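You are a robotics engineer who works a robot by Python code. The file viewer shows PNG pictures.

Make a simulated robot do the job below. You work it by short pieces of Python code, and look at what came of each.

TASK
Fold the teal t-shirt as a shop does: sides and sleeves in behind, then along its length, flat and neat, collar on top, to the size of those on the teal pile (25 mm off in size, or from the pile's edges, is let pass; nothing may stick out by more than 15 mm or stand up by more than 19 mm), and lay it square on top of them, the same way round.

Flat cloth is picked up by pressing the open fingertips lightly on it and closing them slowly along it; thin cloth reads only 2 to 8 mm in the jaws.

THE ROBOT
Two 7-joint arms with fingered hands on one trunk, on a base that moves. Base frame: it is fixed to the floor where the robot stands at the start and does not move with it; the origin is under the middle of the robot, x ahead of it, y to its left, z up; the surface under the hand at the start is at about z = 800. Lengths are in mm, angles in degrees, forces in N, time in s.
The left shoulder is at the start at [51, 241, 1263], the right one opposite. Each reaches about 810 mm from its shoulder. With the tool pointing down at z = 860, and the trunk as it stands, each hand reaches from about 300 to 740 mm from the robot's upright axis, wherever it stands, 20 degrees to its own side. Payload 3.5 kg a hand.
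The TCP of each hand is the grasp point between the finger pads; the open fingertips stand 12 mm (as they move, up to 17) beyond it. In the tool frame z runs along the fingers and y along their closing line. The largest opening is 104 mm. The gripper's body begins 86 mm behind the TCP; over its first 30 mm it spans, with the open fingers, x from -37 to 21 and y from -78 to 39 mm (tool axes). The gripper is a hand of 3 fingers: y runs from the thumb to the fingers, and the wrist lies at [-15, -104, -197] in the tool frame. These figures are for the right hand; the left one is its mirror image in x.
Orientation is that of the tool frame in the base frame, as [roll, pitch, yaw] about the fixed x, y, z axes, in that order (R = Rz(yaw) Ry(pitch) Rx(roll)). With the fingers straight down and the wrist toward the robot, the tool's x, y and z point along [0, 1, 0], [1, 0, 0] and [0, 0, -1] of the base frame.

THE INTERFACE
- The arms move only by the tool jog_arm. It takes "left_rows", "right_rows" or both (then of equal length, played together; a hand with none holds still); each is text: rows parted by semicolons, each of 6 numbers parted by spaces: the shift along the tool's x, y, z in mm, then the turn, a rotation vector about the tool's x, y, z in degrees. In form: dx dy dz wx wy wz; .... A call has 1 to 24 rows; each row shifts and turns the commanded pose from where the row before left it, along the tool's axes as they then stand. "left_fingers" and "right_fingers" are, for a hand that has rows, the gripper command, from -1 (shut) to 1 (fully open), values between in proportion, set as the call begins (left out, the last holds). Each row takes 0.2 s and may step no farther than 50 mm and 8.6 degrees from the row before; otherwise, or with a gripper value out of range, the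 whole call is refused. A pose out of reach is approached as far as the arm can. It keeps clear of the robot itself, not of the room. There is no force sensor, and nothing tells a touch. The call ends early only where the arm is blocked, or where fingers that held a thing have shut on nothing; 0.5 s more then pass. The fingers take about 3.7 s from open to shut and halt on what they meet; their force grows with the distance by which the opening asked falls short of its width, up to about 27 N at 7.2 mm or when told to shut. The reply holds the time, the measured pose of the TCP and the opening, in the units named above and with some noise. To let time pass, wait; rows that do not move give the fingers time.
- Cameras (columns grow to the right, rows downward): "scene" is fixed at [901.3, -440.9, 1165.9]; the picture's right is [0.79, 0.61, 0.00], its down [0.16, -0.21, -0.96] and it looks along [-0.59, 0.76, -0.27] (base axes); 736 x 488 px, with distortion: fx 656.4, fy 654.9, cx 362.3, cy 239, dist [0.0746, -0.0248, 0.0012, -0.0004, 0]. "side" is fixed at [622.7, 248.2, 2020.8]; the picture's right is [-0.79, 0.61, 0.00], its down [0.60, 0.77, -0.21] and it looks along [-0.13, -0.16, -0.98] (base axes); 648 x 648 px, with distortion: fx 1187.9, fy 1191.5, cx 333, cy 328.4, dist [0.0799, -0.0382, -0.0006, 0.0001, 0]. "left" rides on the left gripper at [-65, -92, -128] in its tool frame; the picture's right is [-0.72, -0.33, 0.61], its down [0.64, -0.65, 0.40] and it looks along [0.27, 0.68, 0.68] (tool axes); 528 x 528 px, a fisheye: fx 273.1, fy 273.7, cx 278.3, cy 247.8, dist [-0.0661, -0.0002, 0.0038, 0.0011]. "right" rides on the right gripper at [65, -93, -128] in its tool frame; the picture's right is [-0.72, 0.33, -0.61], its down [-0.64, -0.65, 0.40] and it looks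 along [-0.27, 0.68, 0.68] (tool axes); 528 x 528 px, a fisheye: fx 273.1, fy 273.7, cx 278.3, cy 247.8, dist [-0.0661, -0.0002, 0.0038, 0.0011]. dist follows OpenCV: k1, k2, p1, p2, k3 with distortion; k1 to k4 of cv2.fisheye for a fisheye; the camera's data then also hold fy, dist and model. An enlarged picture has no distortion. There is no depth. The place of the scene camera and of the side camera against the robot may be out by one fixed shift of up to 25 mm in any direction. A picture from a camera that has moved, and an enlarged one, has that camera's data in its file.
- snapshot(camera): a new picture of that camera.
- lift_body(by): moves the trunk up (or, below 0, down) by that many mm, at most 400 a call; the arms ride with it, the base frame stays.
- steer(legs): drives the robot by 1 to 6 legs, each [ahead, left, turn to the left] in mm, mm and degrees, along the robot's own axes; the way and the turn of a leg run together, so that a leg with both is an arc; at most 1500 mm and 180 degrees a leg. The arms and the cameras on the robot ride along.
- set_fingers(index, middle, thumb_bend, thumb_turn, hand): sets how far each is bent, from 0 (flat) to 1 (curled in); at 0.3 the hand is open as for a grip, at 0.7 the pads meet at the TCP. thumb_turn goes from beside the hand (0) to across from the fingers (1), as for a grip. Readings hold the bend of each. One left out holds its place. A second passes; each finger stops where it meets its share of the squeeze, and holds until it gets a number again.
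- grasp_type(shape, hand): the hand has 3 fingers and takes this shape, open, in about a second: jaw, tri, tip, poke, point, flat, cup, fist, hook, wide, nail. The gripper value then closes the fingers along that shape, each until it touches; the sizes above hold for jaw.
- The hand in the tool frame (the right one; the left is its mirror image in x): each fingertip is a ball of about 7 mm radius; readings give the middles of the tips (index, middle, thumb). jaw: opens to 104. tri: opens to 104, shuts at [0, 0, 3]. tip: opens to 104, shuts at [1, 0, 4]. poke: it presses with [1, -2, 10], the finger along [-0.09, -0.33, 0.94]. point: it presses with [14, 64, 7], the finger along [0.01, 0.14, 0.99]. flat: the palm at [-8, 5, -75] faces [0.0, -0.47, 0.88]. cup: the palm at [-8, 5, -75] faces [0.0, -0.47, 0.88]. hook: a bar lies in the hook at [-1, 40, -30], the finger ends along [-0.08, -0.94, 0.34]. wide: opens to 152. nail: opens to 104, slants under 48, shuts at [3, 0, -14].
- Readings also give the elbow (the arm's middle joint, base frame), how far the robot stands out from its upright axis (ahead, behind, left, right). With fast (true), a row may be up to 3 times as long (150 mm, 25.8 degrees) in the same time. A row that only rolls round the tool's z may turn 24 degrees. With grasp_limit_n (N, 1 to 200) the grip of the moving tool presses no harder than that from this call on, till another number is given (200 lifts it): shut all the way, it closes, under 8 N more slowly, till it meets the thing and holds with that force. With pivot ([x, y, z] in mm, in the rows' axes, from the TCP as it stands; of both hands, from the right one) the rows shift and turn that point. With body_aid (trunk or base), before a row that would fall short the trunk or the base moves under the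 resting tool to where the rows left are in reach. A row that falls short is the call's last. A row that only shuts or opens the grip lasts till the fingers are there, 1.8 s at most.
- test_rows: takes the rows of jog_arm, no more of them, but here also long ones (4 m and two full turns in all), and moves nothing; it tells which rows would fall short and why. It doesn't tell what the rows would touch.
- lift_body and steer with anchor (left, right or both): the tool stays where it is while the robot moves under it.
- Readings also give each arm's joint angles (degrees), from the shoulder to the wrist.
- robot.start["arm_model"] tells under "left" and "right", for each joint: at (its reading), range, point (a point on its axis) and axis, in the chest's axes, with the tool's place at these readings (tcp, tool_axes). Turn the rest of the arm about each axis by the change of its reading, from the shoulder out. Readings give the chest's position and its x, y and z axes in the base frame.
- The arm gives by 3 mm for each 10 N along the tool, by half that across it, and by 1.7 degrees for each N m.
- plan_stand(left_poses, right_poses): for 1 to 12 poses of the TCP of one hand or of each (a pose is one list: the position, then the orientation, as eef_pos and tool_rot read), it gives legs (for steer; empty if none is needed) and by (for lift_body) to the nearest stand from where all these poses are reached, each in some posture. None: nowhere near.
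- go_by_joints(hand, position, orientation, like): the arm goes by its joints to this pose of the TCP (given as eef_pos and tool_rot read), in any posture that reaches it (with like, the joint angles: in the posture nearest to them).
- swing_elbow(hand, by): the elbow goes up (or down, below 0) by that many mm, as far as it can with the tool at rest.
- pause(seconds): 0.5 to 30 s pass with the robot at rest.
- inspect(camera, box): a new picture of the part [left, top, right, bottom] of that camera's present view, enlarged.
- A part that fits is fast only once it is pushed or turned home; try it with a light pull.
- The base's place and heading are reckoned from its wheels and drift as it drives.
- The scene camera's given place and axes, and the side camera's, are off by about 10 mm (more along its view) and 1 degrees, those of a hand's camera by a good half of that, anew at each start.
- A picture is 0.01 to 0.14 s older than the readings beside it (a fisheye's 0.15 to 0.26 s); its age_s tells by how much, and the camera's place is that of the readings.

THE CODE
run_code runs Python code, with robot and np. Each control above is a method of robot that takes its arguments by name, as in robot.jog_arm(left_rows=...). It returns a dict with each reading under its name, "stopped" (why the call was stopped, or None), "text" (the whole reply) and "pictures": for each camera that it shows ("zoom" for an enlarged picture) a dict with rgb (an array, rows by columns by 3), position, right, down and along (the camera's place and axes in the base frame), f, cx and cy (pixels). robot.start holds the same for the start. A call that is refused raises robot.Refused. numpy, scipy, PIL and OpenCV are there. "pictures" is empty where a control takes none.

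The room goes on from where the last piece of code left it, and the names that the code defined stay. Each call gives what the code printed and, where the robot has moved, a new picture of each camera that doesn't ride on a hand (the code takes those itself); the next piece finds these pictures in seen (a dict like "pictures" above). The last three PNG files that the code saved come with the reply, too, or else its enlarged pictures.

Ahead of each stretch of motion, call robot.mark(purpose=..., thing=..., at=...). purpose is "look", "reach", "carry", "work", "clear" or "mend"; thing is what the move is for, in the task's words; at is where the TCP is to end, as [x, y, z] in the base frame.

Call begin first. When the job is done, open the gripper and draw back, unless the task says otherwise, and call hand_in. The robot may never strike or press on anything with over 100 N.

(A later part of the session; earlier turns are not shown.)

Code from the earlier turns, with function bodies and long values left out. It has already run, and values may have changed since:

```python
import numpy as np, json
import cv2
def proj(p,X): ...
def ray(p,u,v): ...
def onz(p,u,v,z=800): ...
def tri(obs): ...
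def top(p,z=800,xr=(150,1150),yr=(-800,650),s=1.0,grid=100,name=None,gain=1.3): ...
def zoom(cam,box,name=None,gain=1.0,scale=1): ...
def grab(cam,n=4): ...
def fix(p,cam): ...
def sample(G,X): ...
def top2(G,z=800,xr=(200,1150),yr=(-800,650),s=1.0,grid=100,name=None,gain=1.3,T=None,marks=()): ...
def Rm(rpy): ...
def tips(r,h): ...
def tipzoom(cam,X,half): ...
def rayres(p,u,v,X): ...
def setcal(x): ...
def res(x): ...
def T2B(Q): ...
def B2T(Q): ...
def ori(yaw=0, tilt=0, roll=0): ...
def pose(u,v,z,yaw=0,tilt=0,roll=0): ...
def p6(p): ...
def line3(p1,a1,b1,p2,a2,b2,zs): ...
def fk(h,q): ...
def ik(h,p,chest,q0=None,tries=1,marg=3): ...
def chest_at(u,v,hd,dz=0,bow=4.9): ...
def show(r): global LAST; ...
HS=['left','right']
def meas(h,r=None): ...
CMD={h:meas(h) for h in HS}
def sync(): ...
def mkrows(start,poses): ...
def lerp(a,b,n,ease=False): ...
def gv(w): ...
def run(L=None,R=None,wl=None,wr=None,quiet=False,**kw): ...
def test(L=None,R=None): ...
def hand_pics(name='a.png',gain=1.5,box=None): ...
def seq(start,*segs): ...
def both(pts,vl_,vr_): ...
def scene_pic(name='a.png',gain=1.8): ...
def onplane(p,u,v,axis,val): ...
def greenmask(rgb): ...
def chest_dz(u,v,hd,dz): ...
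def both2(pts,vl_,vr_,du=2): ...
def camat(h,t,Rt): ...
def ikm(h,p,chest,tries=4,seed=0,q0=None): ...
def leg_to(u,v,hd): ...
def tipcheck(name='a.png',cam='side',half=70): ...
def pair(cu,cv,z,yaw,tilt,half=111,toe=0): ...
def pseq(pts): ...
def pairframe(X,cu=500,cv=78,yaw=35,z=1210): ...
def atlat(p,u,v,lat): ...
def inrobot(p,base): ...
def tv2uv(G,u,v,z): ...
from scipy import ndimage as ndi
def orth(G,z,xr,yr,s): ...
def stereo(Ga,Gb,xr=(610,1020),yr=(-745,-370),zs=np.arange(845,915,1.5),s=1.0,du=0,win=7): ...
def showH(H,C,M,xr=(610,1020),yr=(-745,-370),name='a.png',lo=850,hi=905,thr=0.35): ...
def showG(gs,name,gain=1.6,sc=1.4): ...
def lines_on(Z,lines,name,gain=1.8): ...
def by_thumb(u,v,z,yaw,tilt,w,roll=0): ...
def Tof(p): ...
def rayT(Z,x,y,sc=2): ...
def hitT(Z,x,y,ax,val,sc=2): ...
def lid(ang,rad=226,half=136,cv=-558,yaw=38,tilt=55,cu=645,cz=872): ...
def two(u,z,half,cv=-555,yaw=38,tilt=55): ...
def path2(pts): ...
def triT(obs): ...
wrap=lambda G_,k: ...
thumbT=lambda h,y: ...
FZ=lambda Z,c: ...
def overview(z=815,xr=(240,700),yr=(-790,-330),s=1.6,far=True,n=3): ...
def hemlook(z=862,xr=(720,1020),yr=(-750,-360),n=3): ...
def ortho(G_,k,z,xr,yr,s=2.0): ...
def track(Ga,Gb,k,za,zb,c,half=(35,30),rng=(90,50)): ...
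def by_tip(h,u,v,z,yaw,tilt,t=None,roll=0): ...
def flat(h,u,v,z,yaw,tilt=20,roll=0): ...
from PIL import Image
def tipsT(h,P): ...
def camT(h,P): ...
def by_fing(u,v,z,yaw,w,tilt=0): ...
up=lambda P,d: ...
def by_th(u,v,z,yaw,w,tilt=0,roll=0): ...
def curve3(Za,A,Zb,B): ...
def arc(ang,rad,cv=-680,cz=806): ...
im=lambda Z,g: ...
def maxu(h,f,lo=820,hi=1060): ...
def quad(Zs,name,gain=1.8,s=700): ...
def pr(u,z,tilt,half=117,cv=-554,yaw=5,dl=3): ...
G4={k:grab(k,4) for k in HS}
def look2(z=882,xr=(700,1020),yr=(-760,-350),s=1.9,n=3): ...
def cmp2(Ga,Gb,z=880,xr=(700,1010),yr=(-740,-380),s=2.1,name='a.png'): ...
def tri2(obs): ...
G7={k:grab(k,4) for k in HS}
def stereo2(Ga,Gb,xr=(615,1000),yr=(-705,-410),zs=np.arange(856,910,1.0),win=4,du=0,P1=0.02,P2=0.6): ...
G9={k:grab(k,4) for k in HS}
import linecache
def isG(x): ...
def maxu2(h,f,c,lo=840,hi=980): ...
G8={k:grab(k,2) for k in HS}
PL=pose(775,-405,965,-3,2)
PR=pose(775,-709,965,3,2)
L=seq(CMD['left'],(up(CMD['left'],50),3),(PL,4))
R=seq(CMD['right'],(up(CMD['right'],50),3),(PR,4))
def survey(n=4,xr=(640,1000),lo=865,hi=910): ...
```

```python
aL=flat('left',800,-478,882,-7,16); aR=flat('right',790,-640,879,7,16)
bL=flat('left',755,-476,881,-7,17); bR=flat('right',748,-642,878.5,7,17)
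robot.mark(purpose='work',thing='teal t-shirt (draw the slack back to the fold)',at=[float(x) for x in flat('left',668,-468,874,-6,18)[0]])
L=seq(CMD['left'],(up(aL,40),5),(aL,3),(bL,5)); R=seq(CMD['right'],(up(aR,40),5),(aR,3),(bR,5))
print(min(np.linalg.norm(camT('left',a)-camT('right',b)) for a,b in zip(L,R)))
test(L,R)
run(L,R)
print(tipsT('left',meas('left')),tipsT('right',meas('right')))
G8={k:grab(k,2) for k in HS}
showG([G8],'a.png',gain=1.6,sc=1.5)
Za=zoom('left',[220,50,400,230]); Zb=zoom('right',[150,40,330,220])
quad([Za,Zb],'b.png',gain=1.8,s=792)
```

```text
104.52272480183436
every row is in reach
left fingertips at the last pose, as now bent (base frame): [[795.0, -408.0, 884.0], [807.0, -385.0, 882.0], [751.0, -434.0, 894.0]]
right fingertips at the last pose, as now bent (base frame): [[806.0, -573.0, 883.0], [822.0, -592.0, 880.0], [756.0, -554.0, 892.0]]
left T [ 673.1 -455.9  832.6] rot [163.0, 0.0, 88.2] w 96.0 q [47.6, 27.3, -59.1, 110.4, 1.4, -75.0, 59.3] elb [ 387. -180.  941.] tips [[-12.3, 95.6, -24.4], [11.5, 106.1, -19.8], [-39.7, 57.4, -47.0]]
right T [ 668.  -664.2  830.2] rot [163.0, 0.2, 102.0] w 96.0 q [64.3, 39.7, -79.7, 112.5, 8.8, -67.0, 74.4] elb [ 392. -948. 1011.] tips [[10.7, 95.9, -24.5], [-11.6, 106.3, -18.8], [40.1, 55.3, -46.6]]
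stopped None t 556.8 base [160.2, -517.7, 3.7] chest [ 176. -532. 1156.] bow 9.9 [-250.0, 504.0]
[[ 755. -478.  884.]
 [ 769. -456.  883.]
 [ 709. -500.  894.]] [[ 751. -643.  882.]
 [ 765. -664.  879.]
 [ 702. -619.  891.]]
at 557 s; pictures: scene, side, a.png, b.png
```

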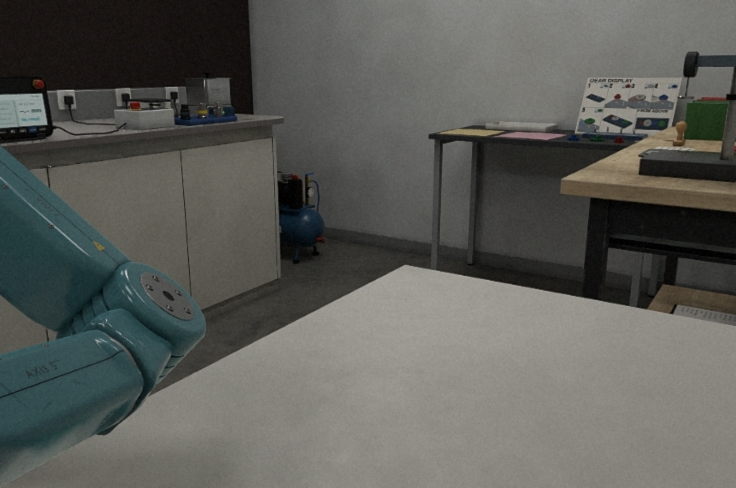

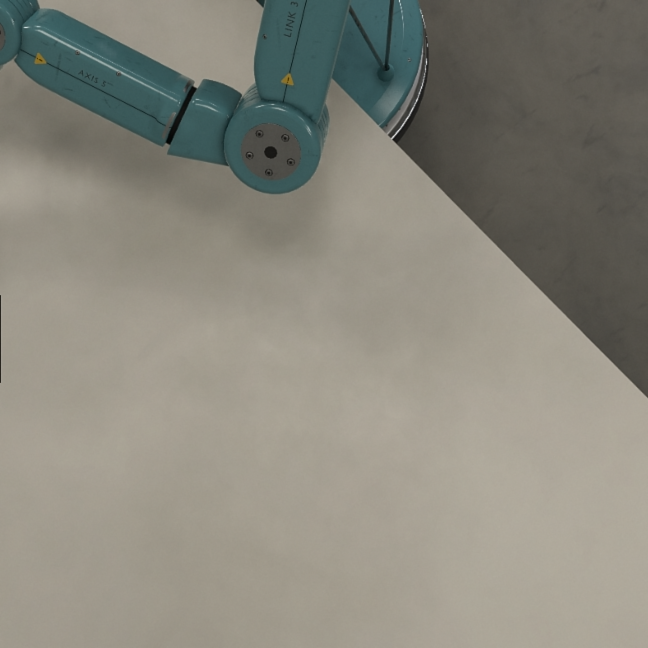

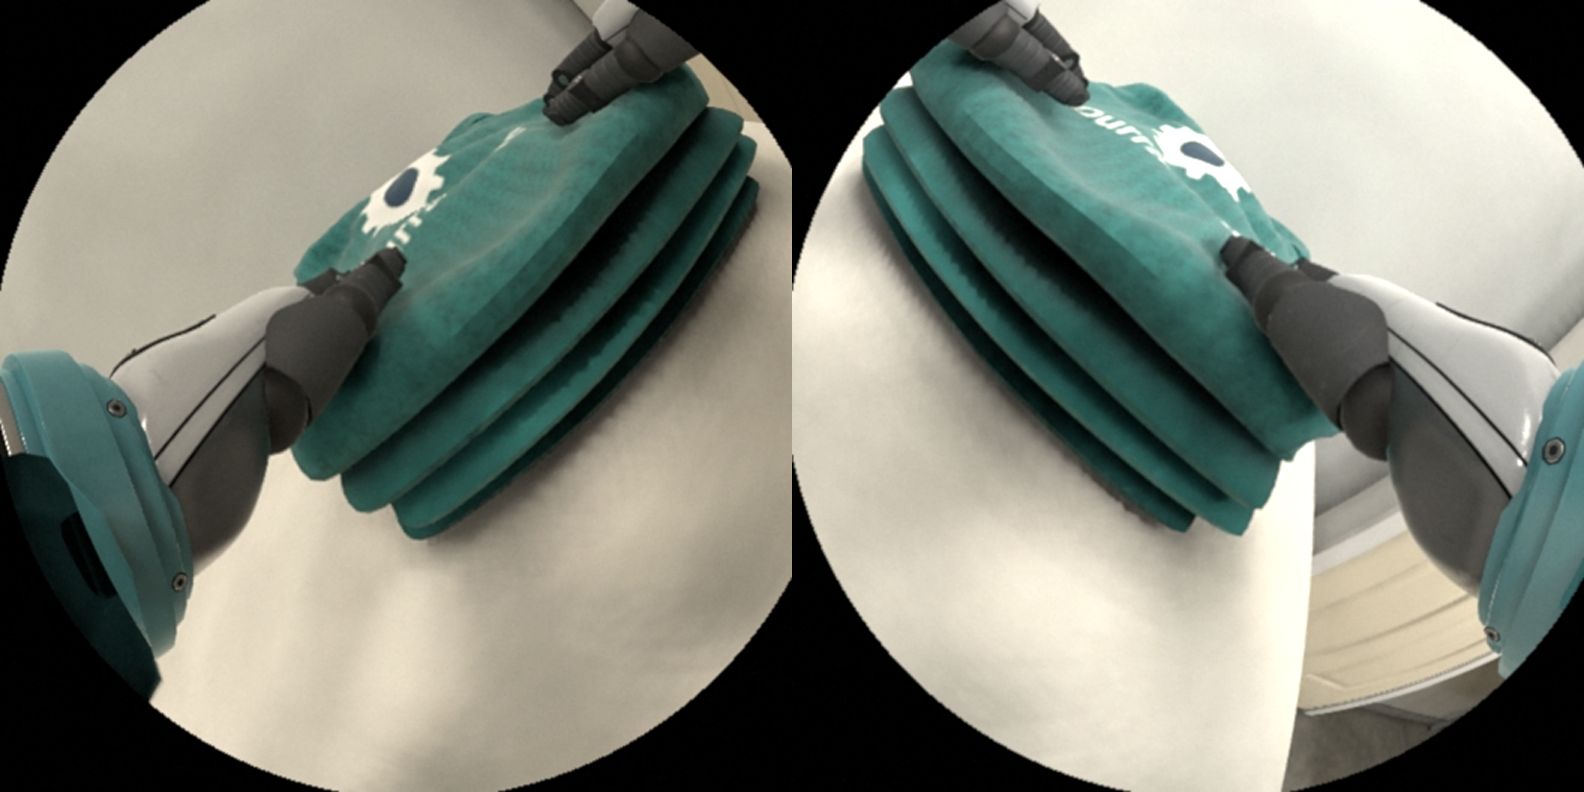

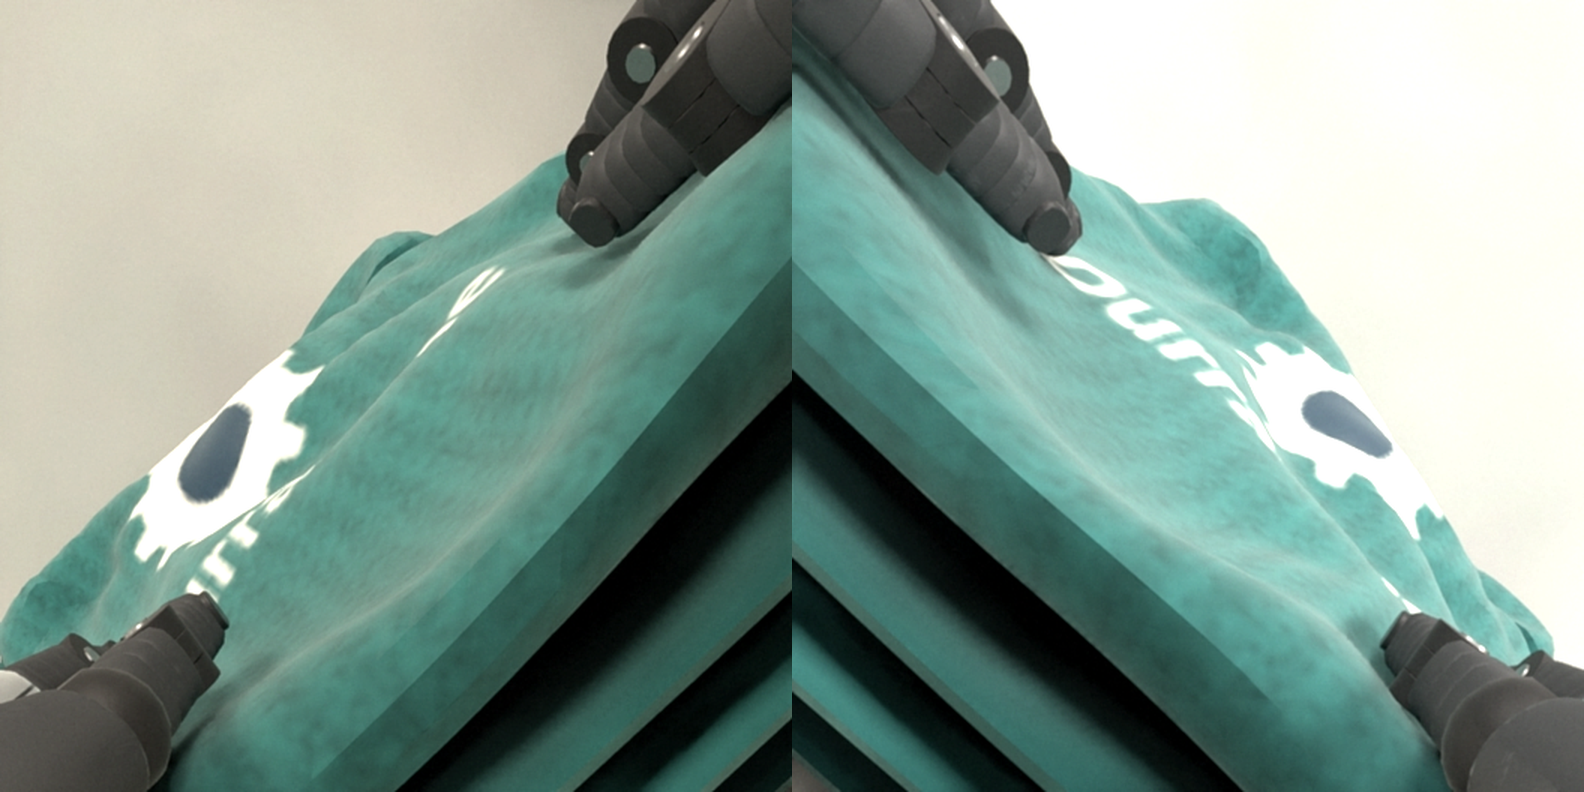

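```python
print('logo',triT([(Za,215,453,1.5),(Zb,1347-792,425,1.5)]))
print('logo near edge',triT([(Za,228,478,1.5),(Zb,1332-792,442,1.5)]))
print('D',hitT(Zb,1090-792,280,2,880,1.5),'r',triT([(Za,238,535,1.5),(Zb,1210-792,385,1.5)]))
```

```text
logo (array([ 828., -545.,  894.]), [2.4, 2.4])
logo near edge (array([ 833., -543.,  885.]), [2.8, 2.8])
D [ 753. -490.  880.] r (array([ 761., -526.,  883.]), [0.6, 0.6])
at 557 s; pictures: none, as the robot has not moved
```

```python
cL=flat('left',715,-471,879,-6,18); cR=flat('right',712,-646,877.5,6,18)
dL=flat('left',672,-468,875,-6,18); dR=flat('right',668,-648,874,6,18)
PL=pose(745,-405,960,-3,2); PR=pose(745,-709,960,3,2)
L=seq(CMD['left'],(cL,4),(dL,5),(up(dL,45),3),(PL,5)); R=seq(CMD['right'],(cR,4),(dR,5),(up(dR,45),3),(PR,5))
test(L,R)
run(L,R)
G,H,C,M=survey()
```

```text
every row is in reach
left fingertips at the last pose, as now bent (base frame): [[874.0, -344.0, 987.0], [883.0, -321.0, 983.0], [835.0, -374.0, 1008.0]]
right fingertips at the last pose, as now bent (base frame): [[900.0, -617.0, 988.0], [913.0, -637.0, 982.0], [856.0, -594.0, 1008.0]]
left T [ 744.1 -405.1  959.1] rot [178.2, 0.3, 91.9] w 96.0 q [69.4, 22.1, -44.4, 92.5, 31.0, -91.7, 40.5] elb [ 462. -203. 1025.] tips [[-12.3, 95.6, -24.4], [10.2, 106.4, -19.5], [-39.7, 57.4, -47.0]]
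right T [ 746.1 -711.   960.4] rot [178.2, 0.0, 98.1] w 0.0 q [84.7, 34.0, -67.5, 90.5, 48.7, -77.2, 47.9] elb [ 444. -926. 1095.] tips [[12.2, 96.1, -24.2], [-10.7, 105.8, -20.7], [40.1, 55.3, -46.6]]
stopped None t 560.8 base [160.1, -517.7, 3.7] chest [ 175. -531. 1157.] bow 9.8 [-250.0, 504.0]
du 3 {-1: 0.38, 0: 0.41, 1: 0.44, 2: 0.47, 3: 0.52}
at 561 s; pictures: scene, side, a.png, b.png, c.png
```

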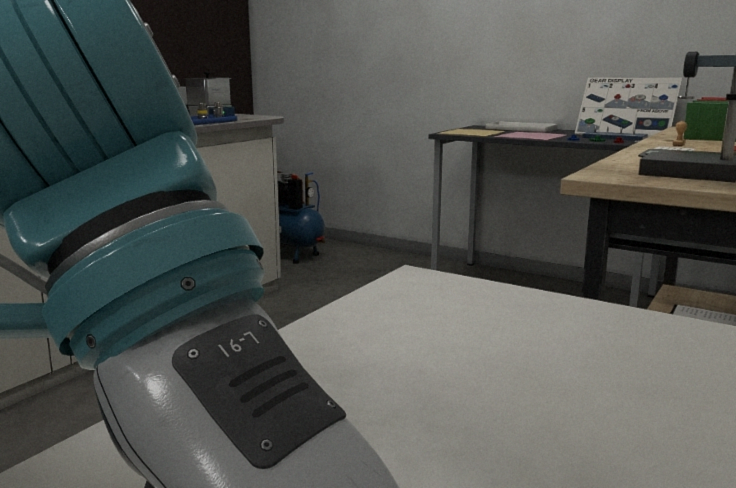

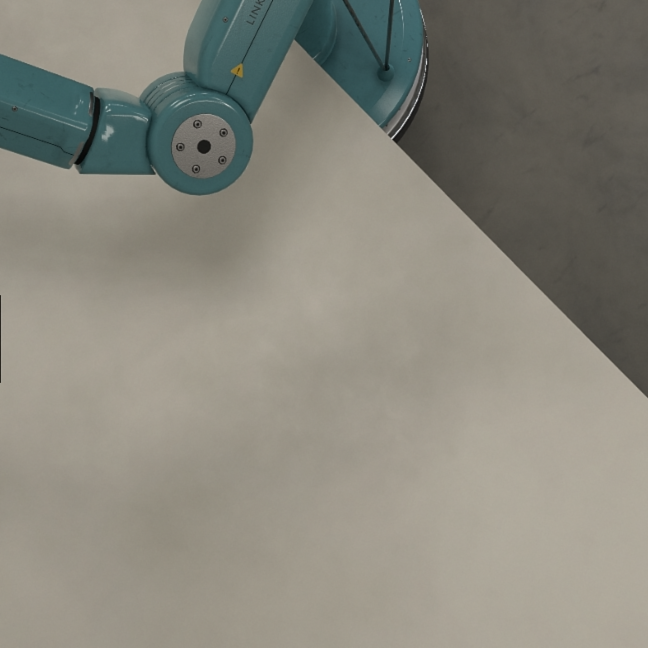

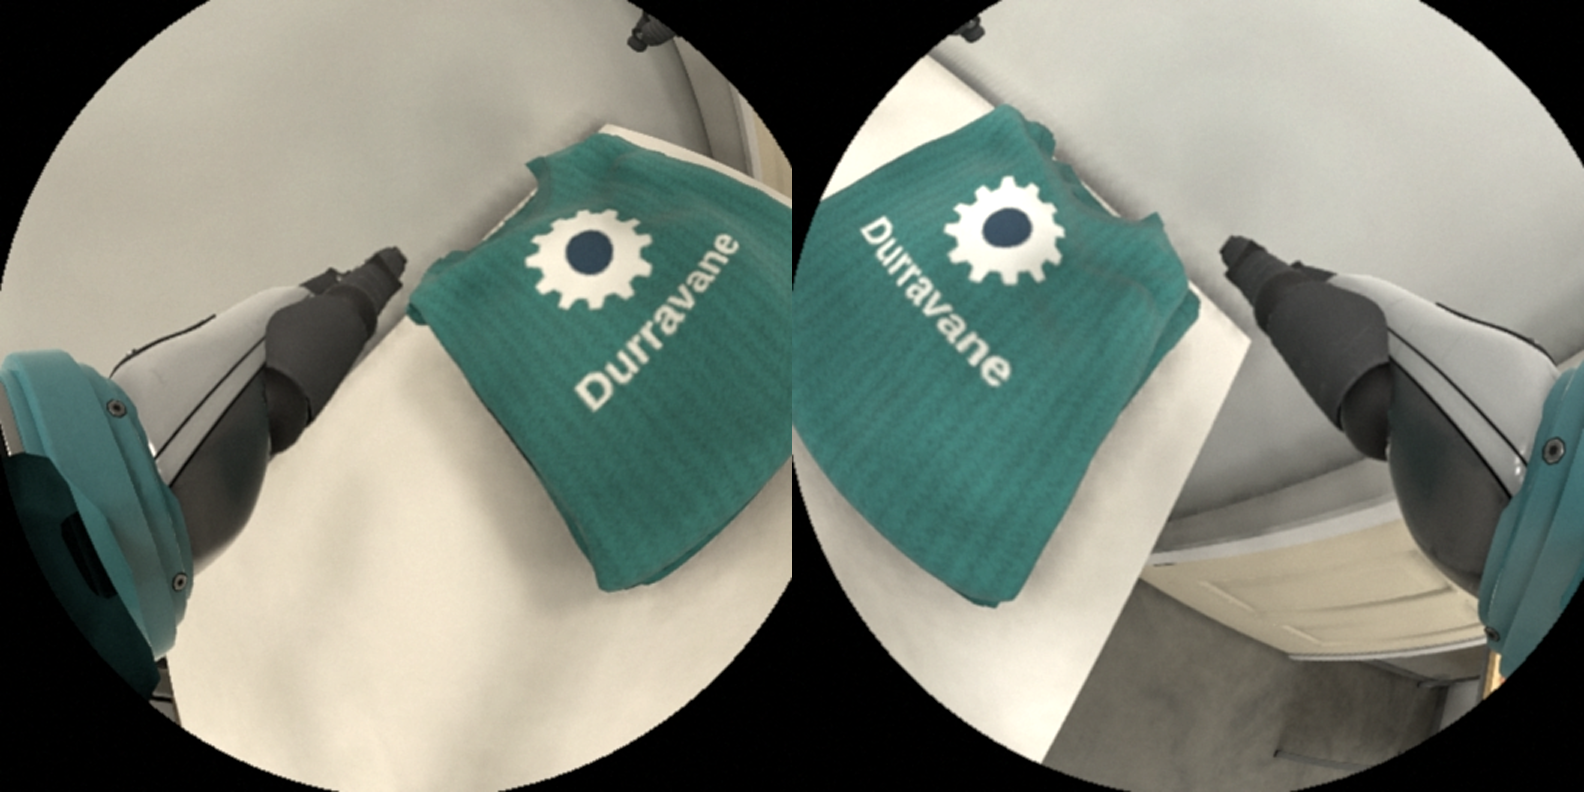

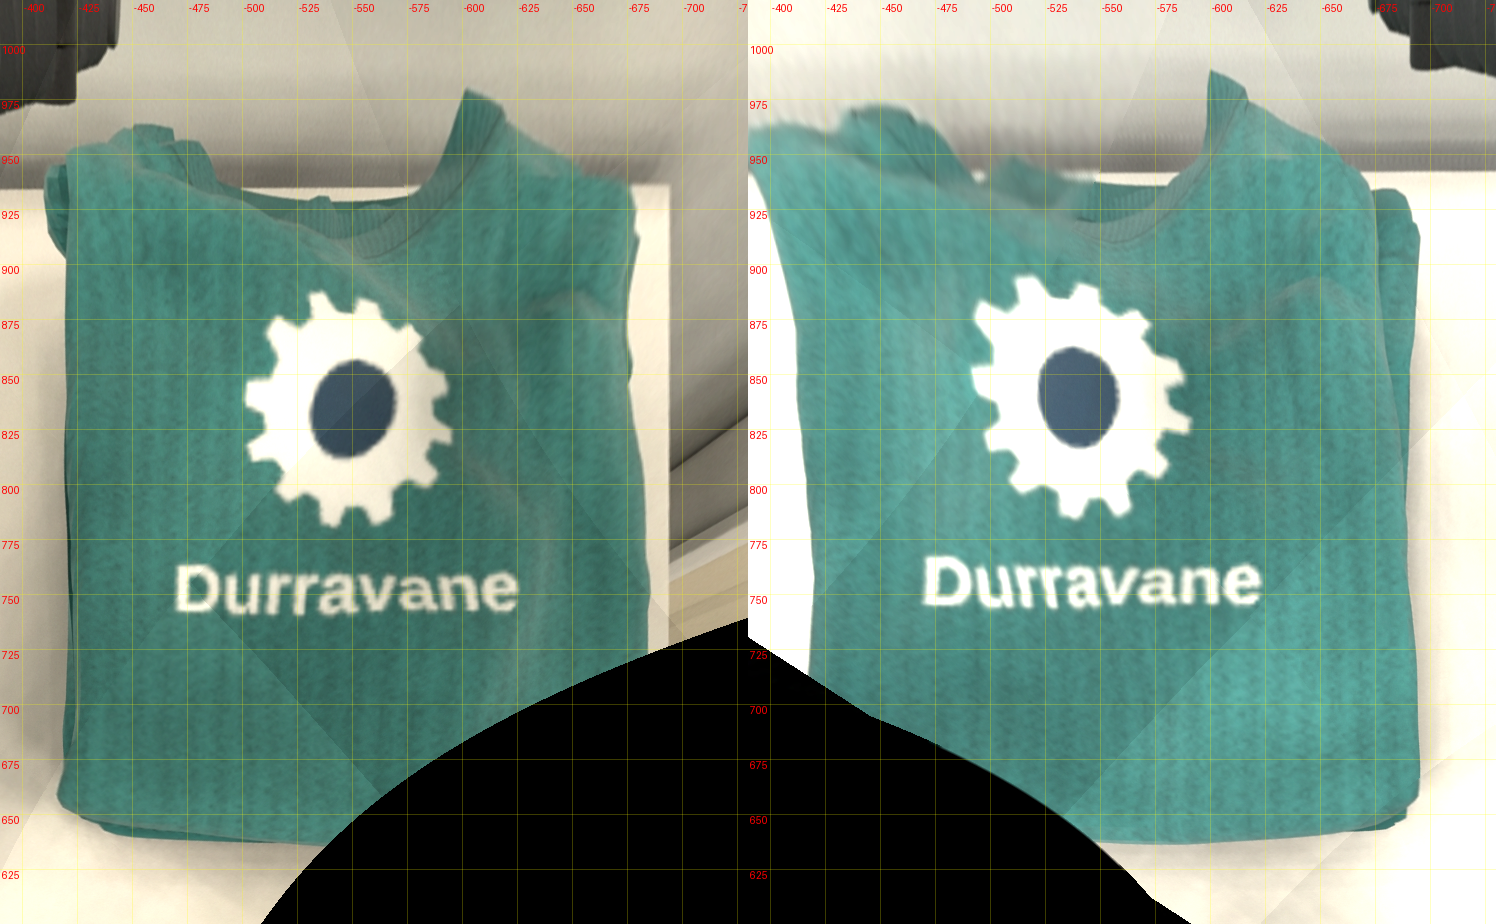

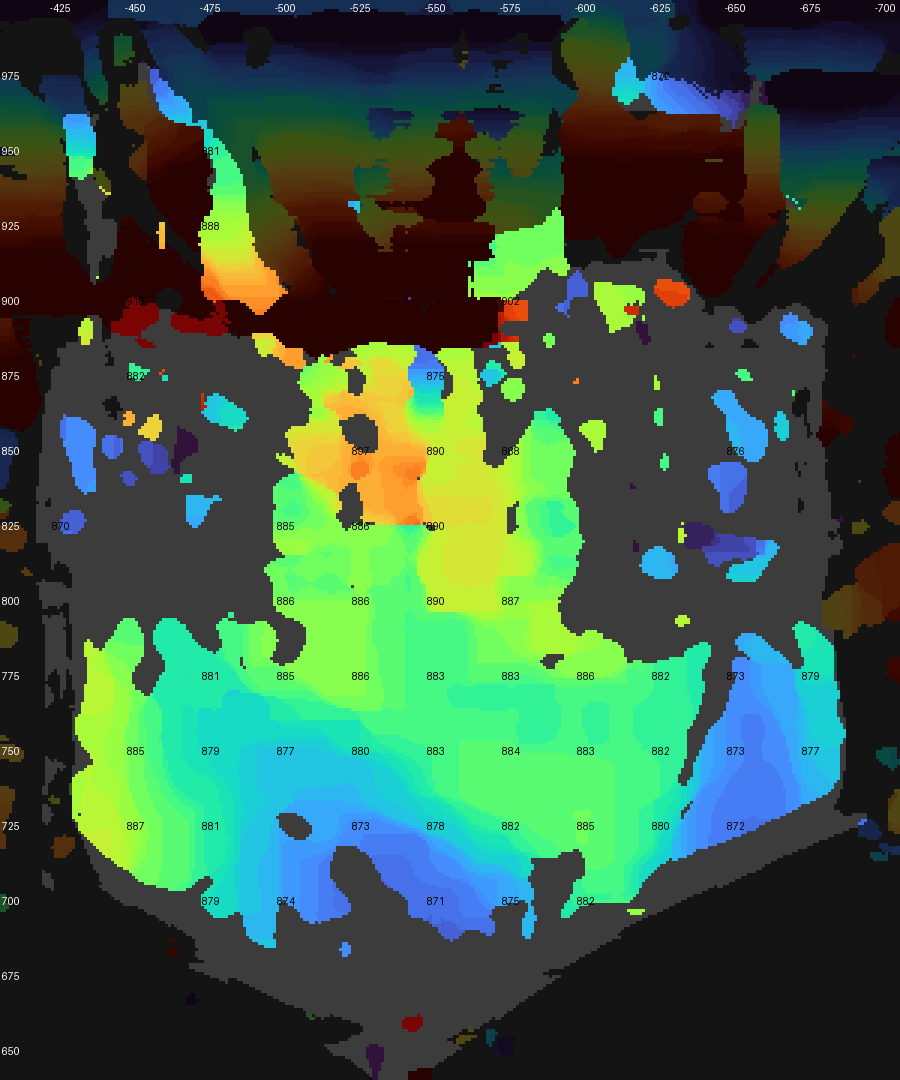

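```python
def stereo3(Ga,Gb,xr,yr,zs,du=0,win=4,P1=0.2,P2=6):
    def hp(im):
        m=ndi.binary_erosion(ndi.binary_fill_holes(greenmask(im)),iterations=3)
        g=np.log(im[...,1].astype(np.float32)+5); g=cv2.GaussianBlur(g,(0,0),0.9)
        g=g-ndi.gaussian_filter1d(g,3,axis=0); return np.clip(g,-0.025,0.025)*m,m
    S=[];M=[]
    f=lambda x: cv2.GaussianBlur(x.astype(np.float32),(0,0),win)
    for z in zs:
        ia=orth(Ga,z,xr,yr,1.0); ib=orth(Gb,z,(xr[0]+du,xr[1]+du),yr,1.0); (a,ma),(b,mb)=hp(ia),hp(ib)
        m=ma&mb
        S.append((f(a*b)/np.sqrt(f(a*a)*f(b*b)+1e-11)*np.clip(f(m)*1.5,0,1)).astype(np.float32)); M.append(m)
    S=np.array(S).transpose(1,2,0); Cst=1-S; tot=np.zeros_like(Cst)
    for ax in (0,1):
        for sg in (1,-1):
            Cc=np.moveaxis(Cst,ax,0)[::sg]; Lr=np.empty_like(Cc); Lr[0]=Cc[0]
            for i in range(1,len(Cc)):
                p=Lr[i-1]; m=p.min(-1,keepdims=True); b_=np.minimum(p,m+P2)
                for d_ in (1,2,3):
                    b_[:,d_:]=np.minimum(b_[:,d_:],p[:,:-d_]+P1*d_*d_); b_[:,:-d_]=np.minimum(b_[:,:-d_],p[:,d_:]+P1*d_*d_)
                Lr[i]=Cc[i]+b_-m
            tot+=np.moveaxis(Lr[::sg],0,ax)
    k=tot.argmin(-1); Cf=np.take_along_axis(S,k[...,None],-1)[...,0]
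    return zs[k],Cf,np.take_along_axis(np.array(M),k[None],0)[0]
sc={}
for du in [2,3,4,5,6,7]:
    H,C,M=stereo3(G['left'],G['right'],(840,950),(-670,-430),np.arange(868,920,1.0),du=du); sc[du]=C[M].mean()
print(sc); du=max(sc,key=sc.get)
xr=(760,1000);yr=(-705,-405)
H,C,M=stereo3(G['left'],G['right'],xr,yr,np.arange(862,922,1.0),du=du)
showH(H,C,M,xr,yr,'c.png',lo=865,hi=910,thr=0.35)
Za=zoom('left',[260,140,380,260])
Zb=zoom('right',[105,55,225,175])
quad([Za,Zb],'a.png',gain=1.9,s=792)
```

```text
{2: np.float32(0.33108675), 3: np.float32(0.33620548), 4: np.float32(0.3437402), 5: np.float32(0.4169221), 6: np.float32(0.5194945), 7: np.float32(0.52586293)}
at 561 s; pictures: c.png, a.png
```

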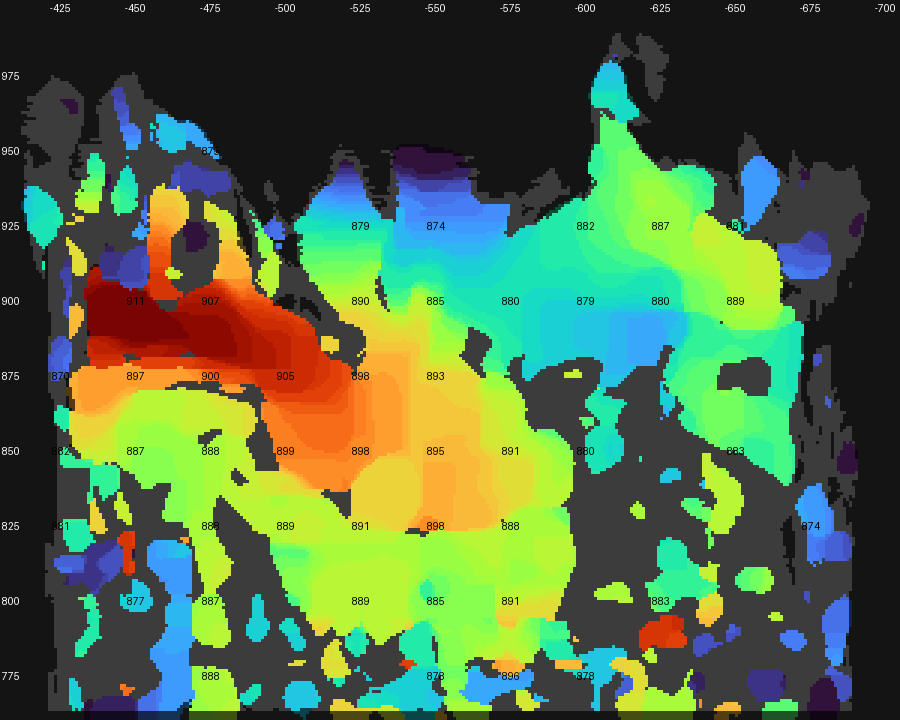

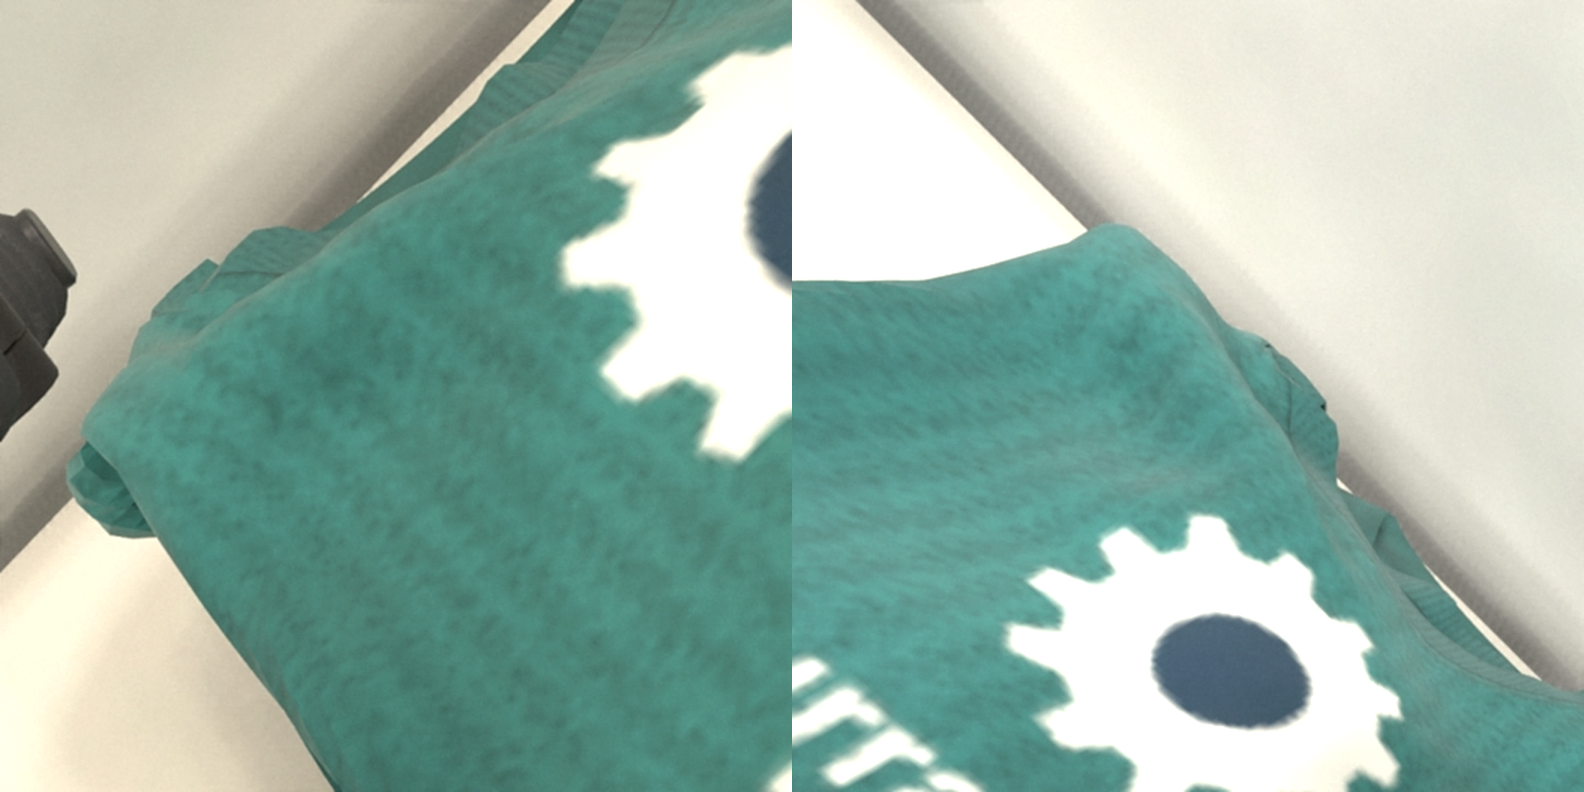

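```python
def pat(h,u,v,z,yaw,tilt=17,du=7,dv=0,hi=32):
    a=flat(h,u,v,z,yaw,tilt); b=flat(h,u+du,v+dv,z,yaw,tilt)
    return [(up(a,hi),2),(a,2),(b,2),(up(b,hi),2)]
p1=pat('left',862,-548,882,-22); p2=pat('left',886,-512,882,-16); p3=pat('left',902,-478,882,-10)
p1[0]=(p1[0][0],6)
L=seq(CMD['left'],*(p1+p2)); PR=pose(795,-715,975,3,2); R=seq(CMD['right'],(PR,5),(PR,len(L)-5))
print(len(L),min(np.linalg.norm(camT('left',a)-camT('right',b)) for a,b in zip(L,R)),[camT('left',x[0]) for x in p1[1:2]+p2[1:2]])
test(L,R)
L3=seq(L[-1],*p3)
robot.mark(purpose='work',thing='teal t-shirt (pat the left shoulder flat)',at=[float(x) for x in L3[-3][0]])
run(L+L3,R+[PR]*len(L3))
Zb=zoom('right',[50,60,210,220])
Za=zoom('left',[200,130,400,330])
quad([Za,Zb],'a.png',gain=1.9,s=792)
```

```text
20 174.48782192462602 [array([ 648., -520.,  930.]), array([ 670., -507.,  930.])]
every row is in reach
left fingertips at the last pose, as now bent (base frame): [[936.0, -431.0, 918.0], [951.0, -411.0, 915.0], [888.0, -450.0, 928.0]]
right fingertips at the last pose, as now bent (base frame): [[950.0, -617.0, 1002.0], [963.0, -638.0, 998.0], [906.0, -595.0, 1024.0]]
left T [ 828.2 -454.   865.6] rot [162.9, 0.3, 85.3] w 96.0 q [62.6, 13.7, -49.2, 70.9, 15.4, -55.3, 37.4] elb [ 452. -248.  988.] tips [[-12.3, 95.6, -24.4], [10.2, 106.4, -19.5], [-39.7, 57.4, -47.0]]
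right T [ 796.  -716.9  974.4] rot [178.1, 0.0, 98.0] w 0.0 q [88.0, 27.4, -66.4, 74.0, 50.6, -73.1, 38.8] elb [ 462. -895. 1108.] tips [[12.2, 96.1, -24.2], [-10.7, 105.8, -20.7], [40.1, 55.3, -46.6]]
stopped None t 567.3 base [160.2, -517.7, 3.7] chest [ 176. -532. 1157.] bow 9.8 [-250.0, 504.0]
at 567 s; pictures: scene, side, a.png
```

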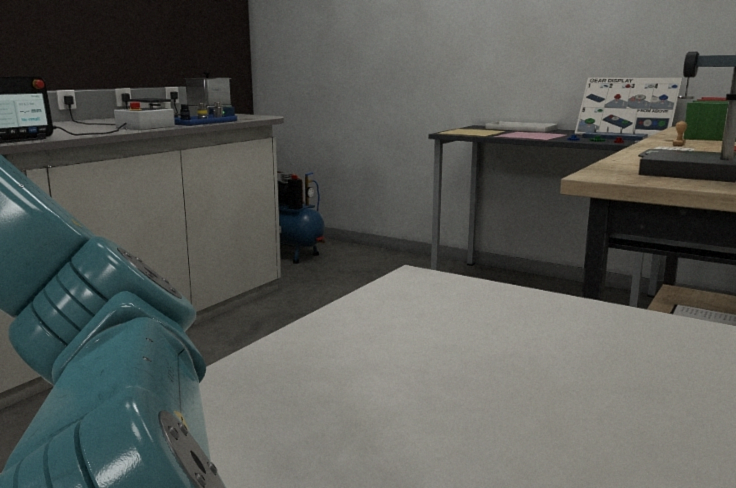

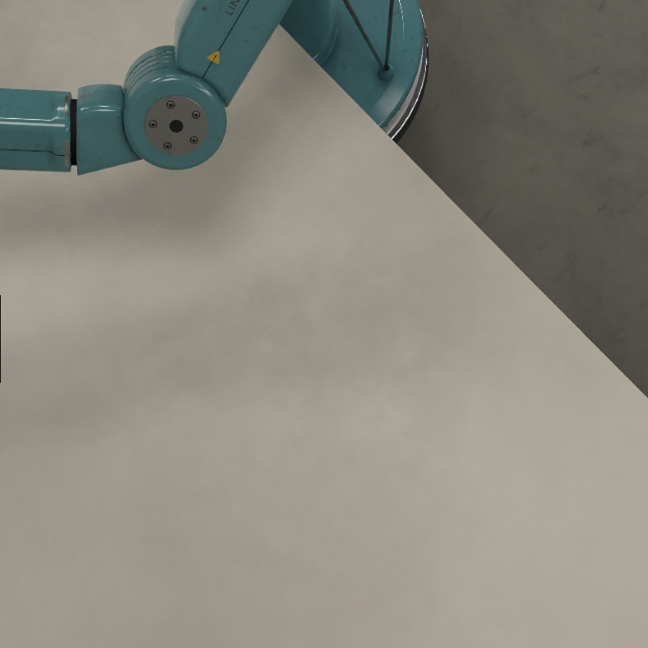

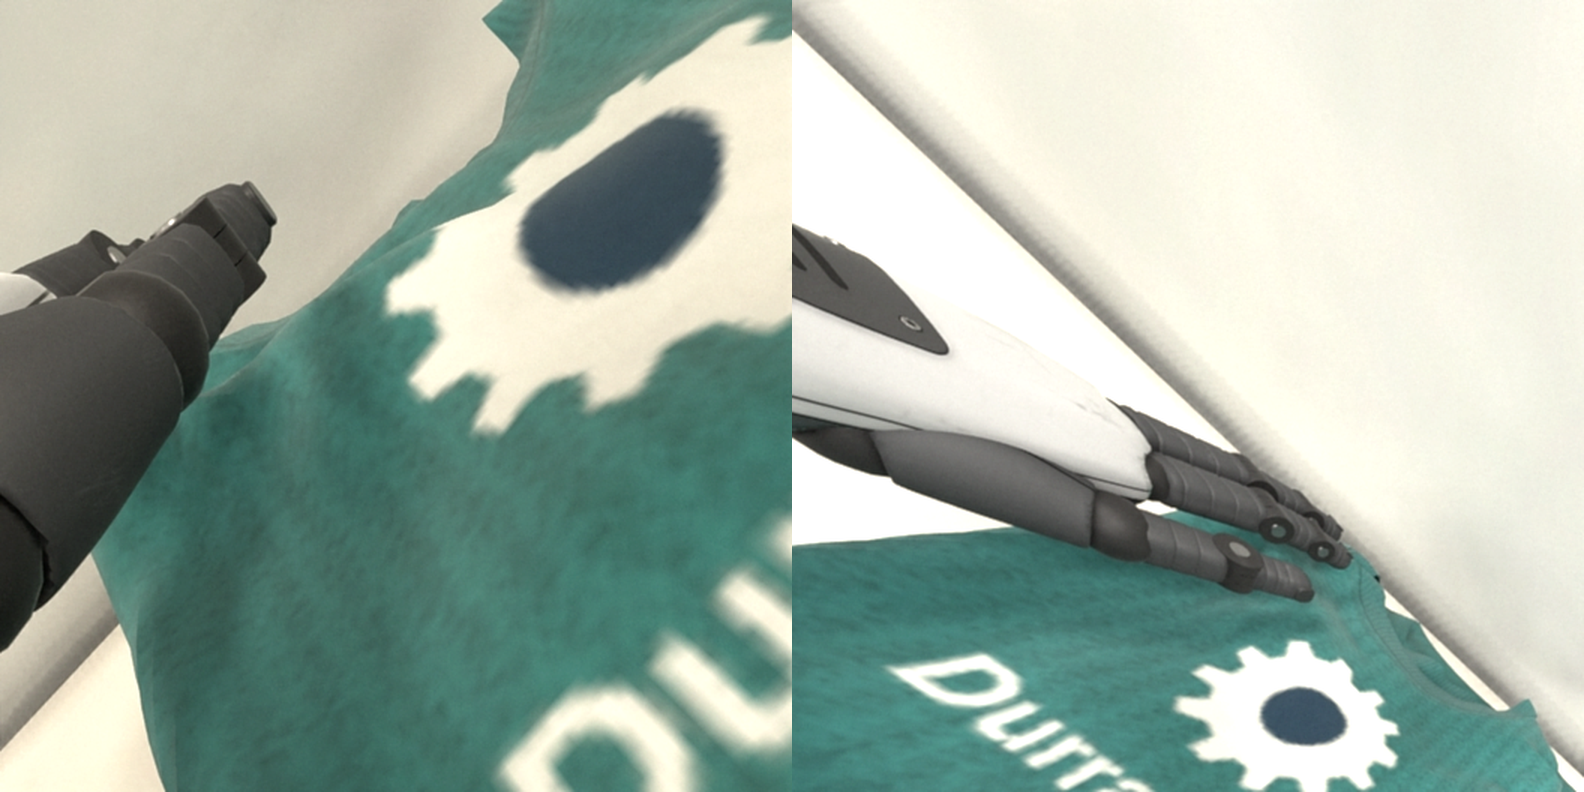

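```python
import inspect as _i
gl=grab('left',3); gr=grab('right',3)
showG([{'left':gl,'right':gr}],'a.png',1.3,1.5)
```

```text
at 567 s; pictures: a.png
```

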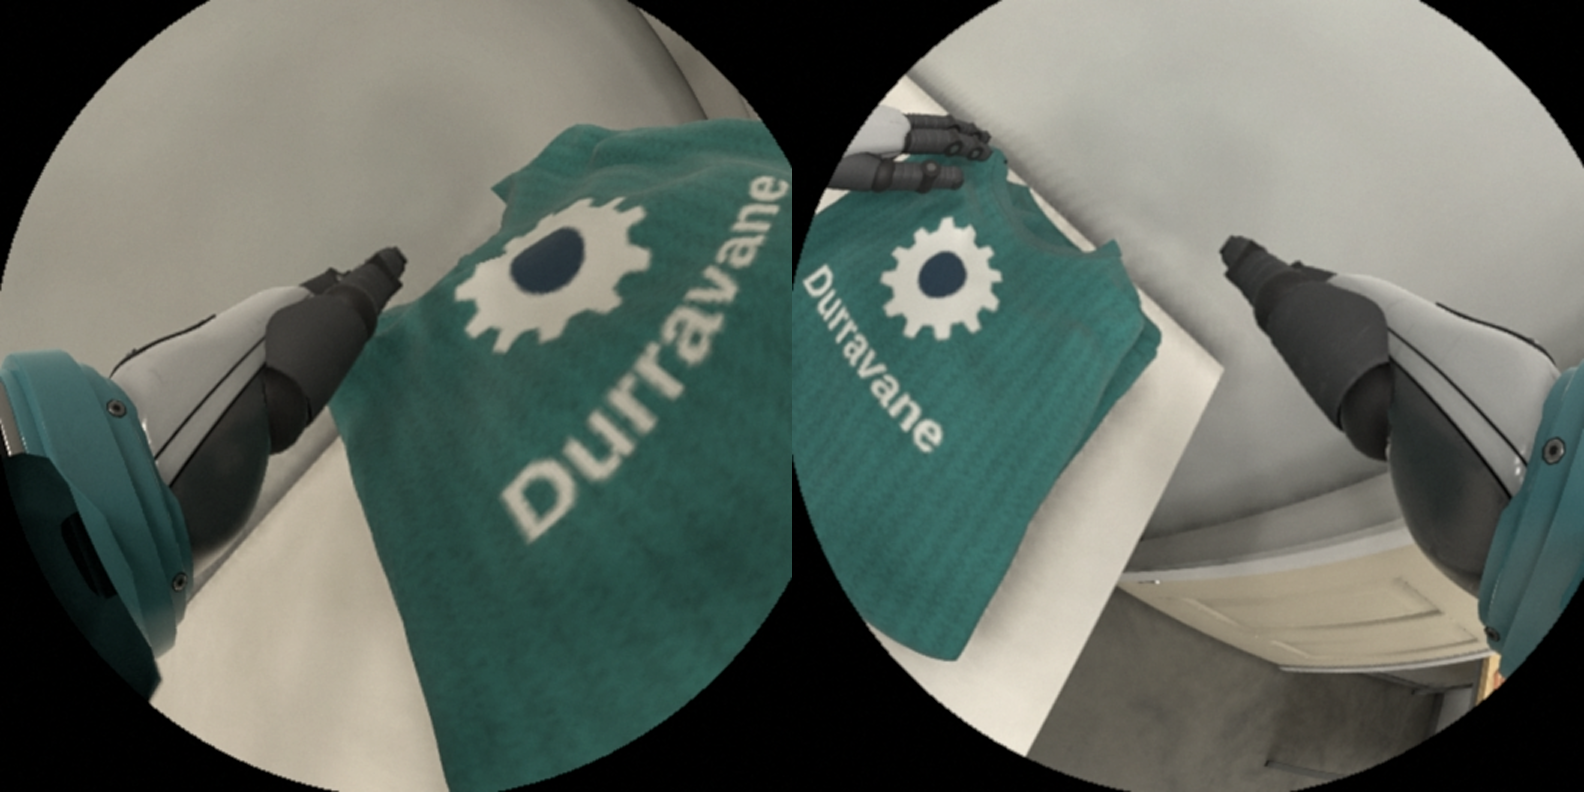

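```python
Z1=zoom('right',[40,60,200,220]); Z2=zoom('left',[180,120,360,300])
quad([Z1,Z2],'a.png',1.5,s=792)
segs=pat('left',912,-447,882,-6,du=6,dv=-10)
L=seq(CMD['left'],*segs)
L2=seq(L[-1],(pose(790,-400,970,-3,2),6))
print(len(L),len(L2))
print(test(L+L2,None))
for P in [segs[1][0],segs[2][0]]:
    print(np.round(tipsT('left',P)) if True else '')
```

```text
8 6
every row is in reach
left fingertips at the last pose, as now bent (base frame): [[918.0, -335.0, 998.0], [927.0, -312.0, 992.0], [879.0, -365.0, 1018.0]]
None
[[ 913. -449.  886.]
 [ 927. -428.  884.]
 [ 867. -472.  896.]]
[[ 919. -459.  886.]
 [ 933. -438.  884.]
 [ 873. -482.  896.]]
at 567 s; pictures: scene, side, a.png
```

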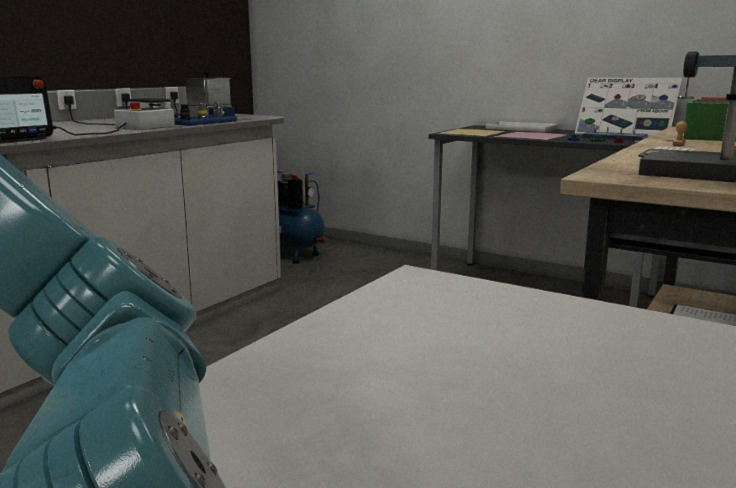

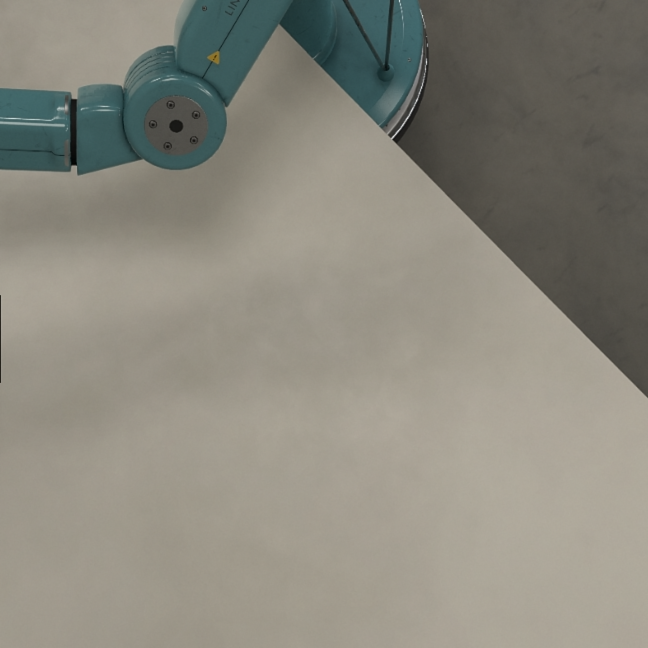

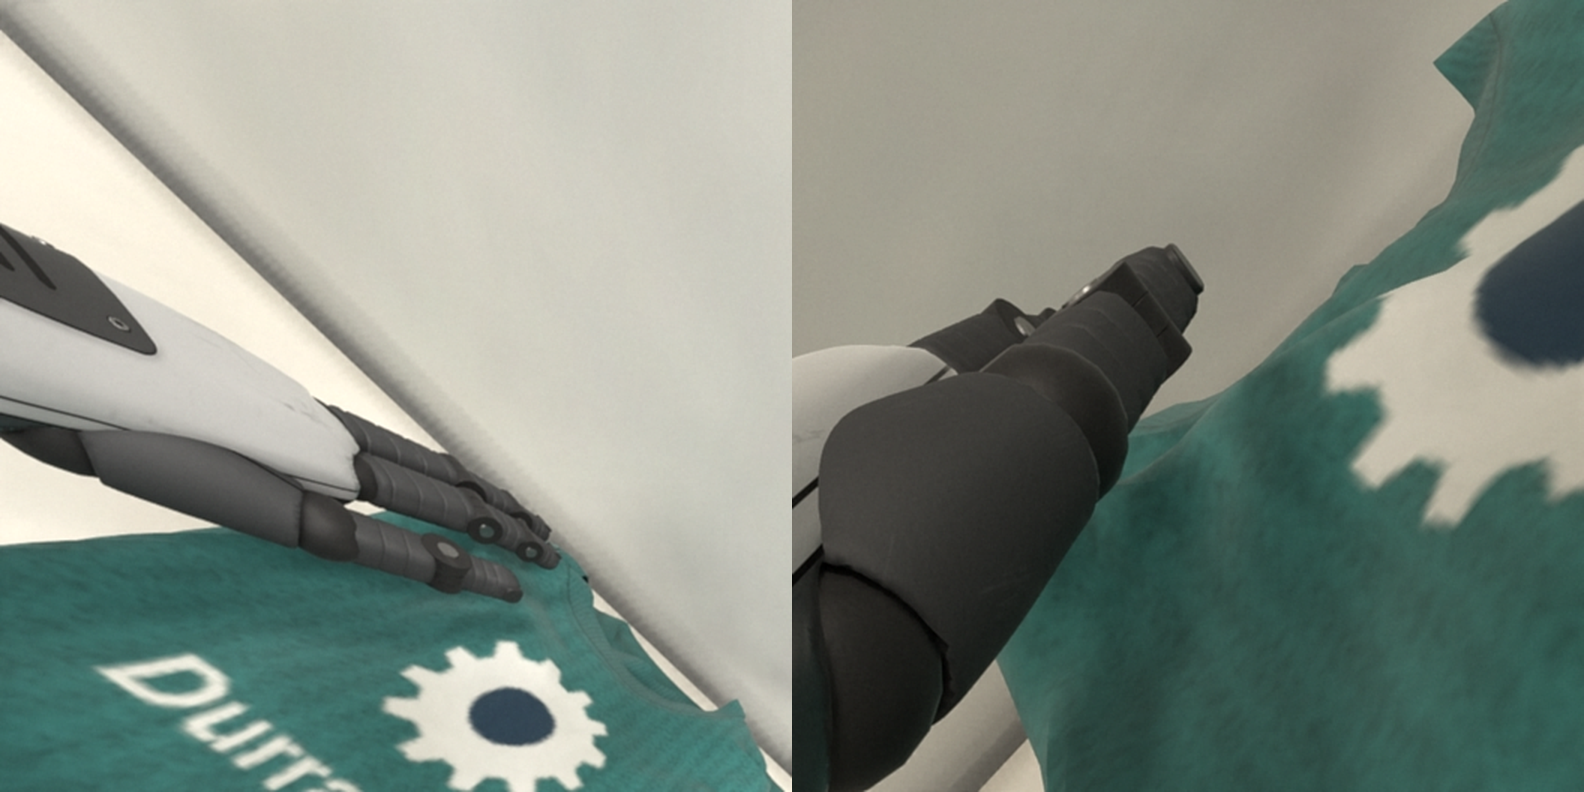

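```python
robot.mark(purpose='work',thing='teal t-shirt (left shoulder corner, pat flat)',at=[float(x) for x in L[-1][0]])
r=run(L,None,quiet=True)
robot.mark(purpose='clear',thing='teal t-shirt',at=[float(x) for x in L2[-1][0]])
r=run(L2,None)
G,H,C,M=survey()
```

```text
left T [ 789.  -400.3  969. ] rot [178.0, 0.3, 92.4] w 96.0 q [74.4, 18.1, -43.7, 78.8, 31.0, -86.5, 34.8] elb [ 477. -224. 1046.] tips [[-12.3, 95.6, -24.4], [10.2, 106.4, -19.5], [-39.7, 57.4, -47.0]]
right T [ 796.  -716.9  974.4] rot [178.1, 0.0, 98.0] w 0.0 q [88.1, 27.5, -66.4, 74.1, 50.6, -73.3, 38.8] elb [ 463. -895. 1107.] tips [[12.2, 96.1, -24.2], [-10.7, 105.8, -20.7], [40.1, 55.3, -46.6]]
stopped None t 571.0 base [160.1, -517.7, 3.7] chest [ 176. -532. 1156.] bow 9.8 [-250.0, 504.0]
du 2 {-1: 0.48, 0: 0.54, 1: 0.67, 2: 0.74, 3: 0.61}
at 571 s; pictures: scene, side, a.png, b.png, c.png
```

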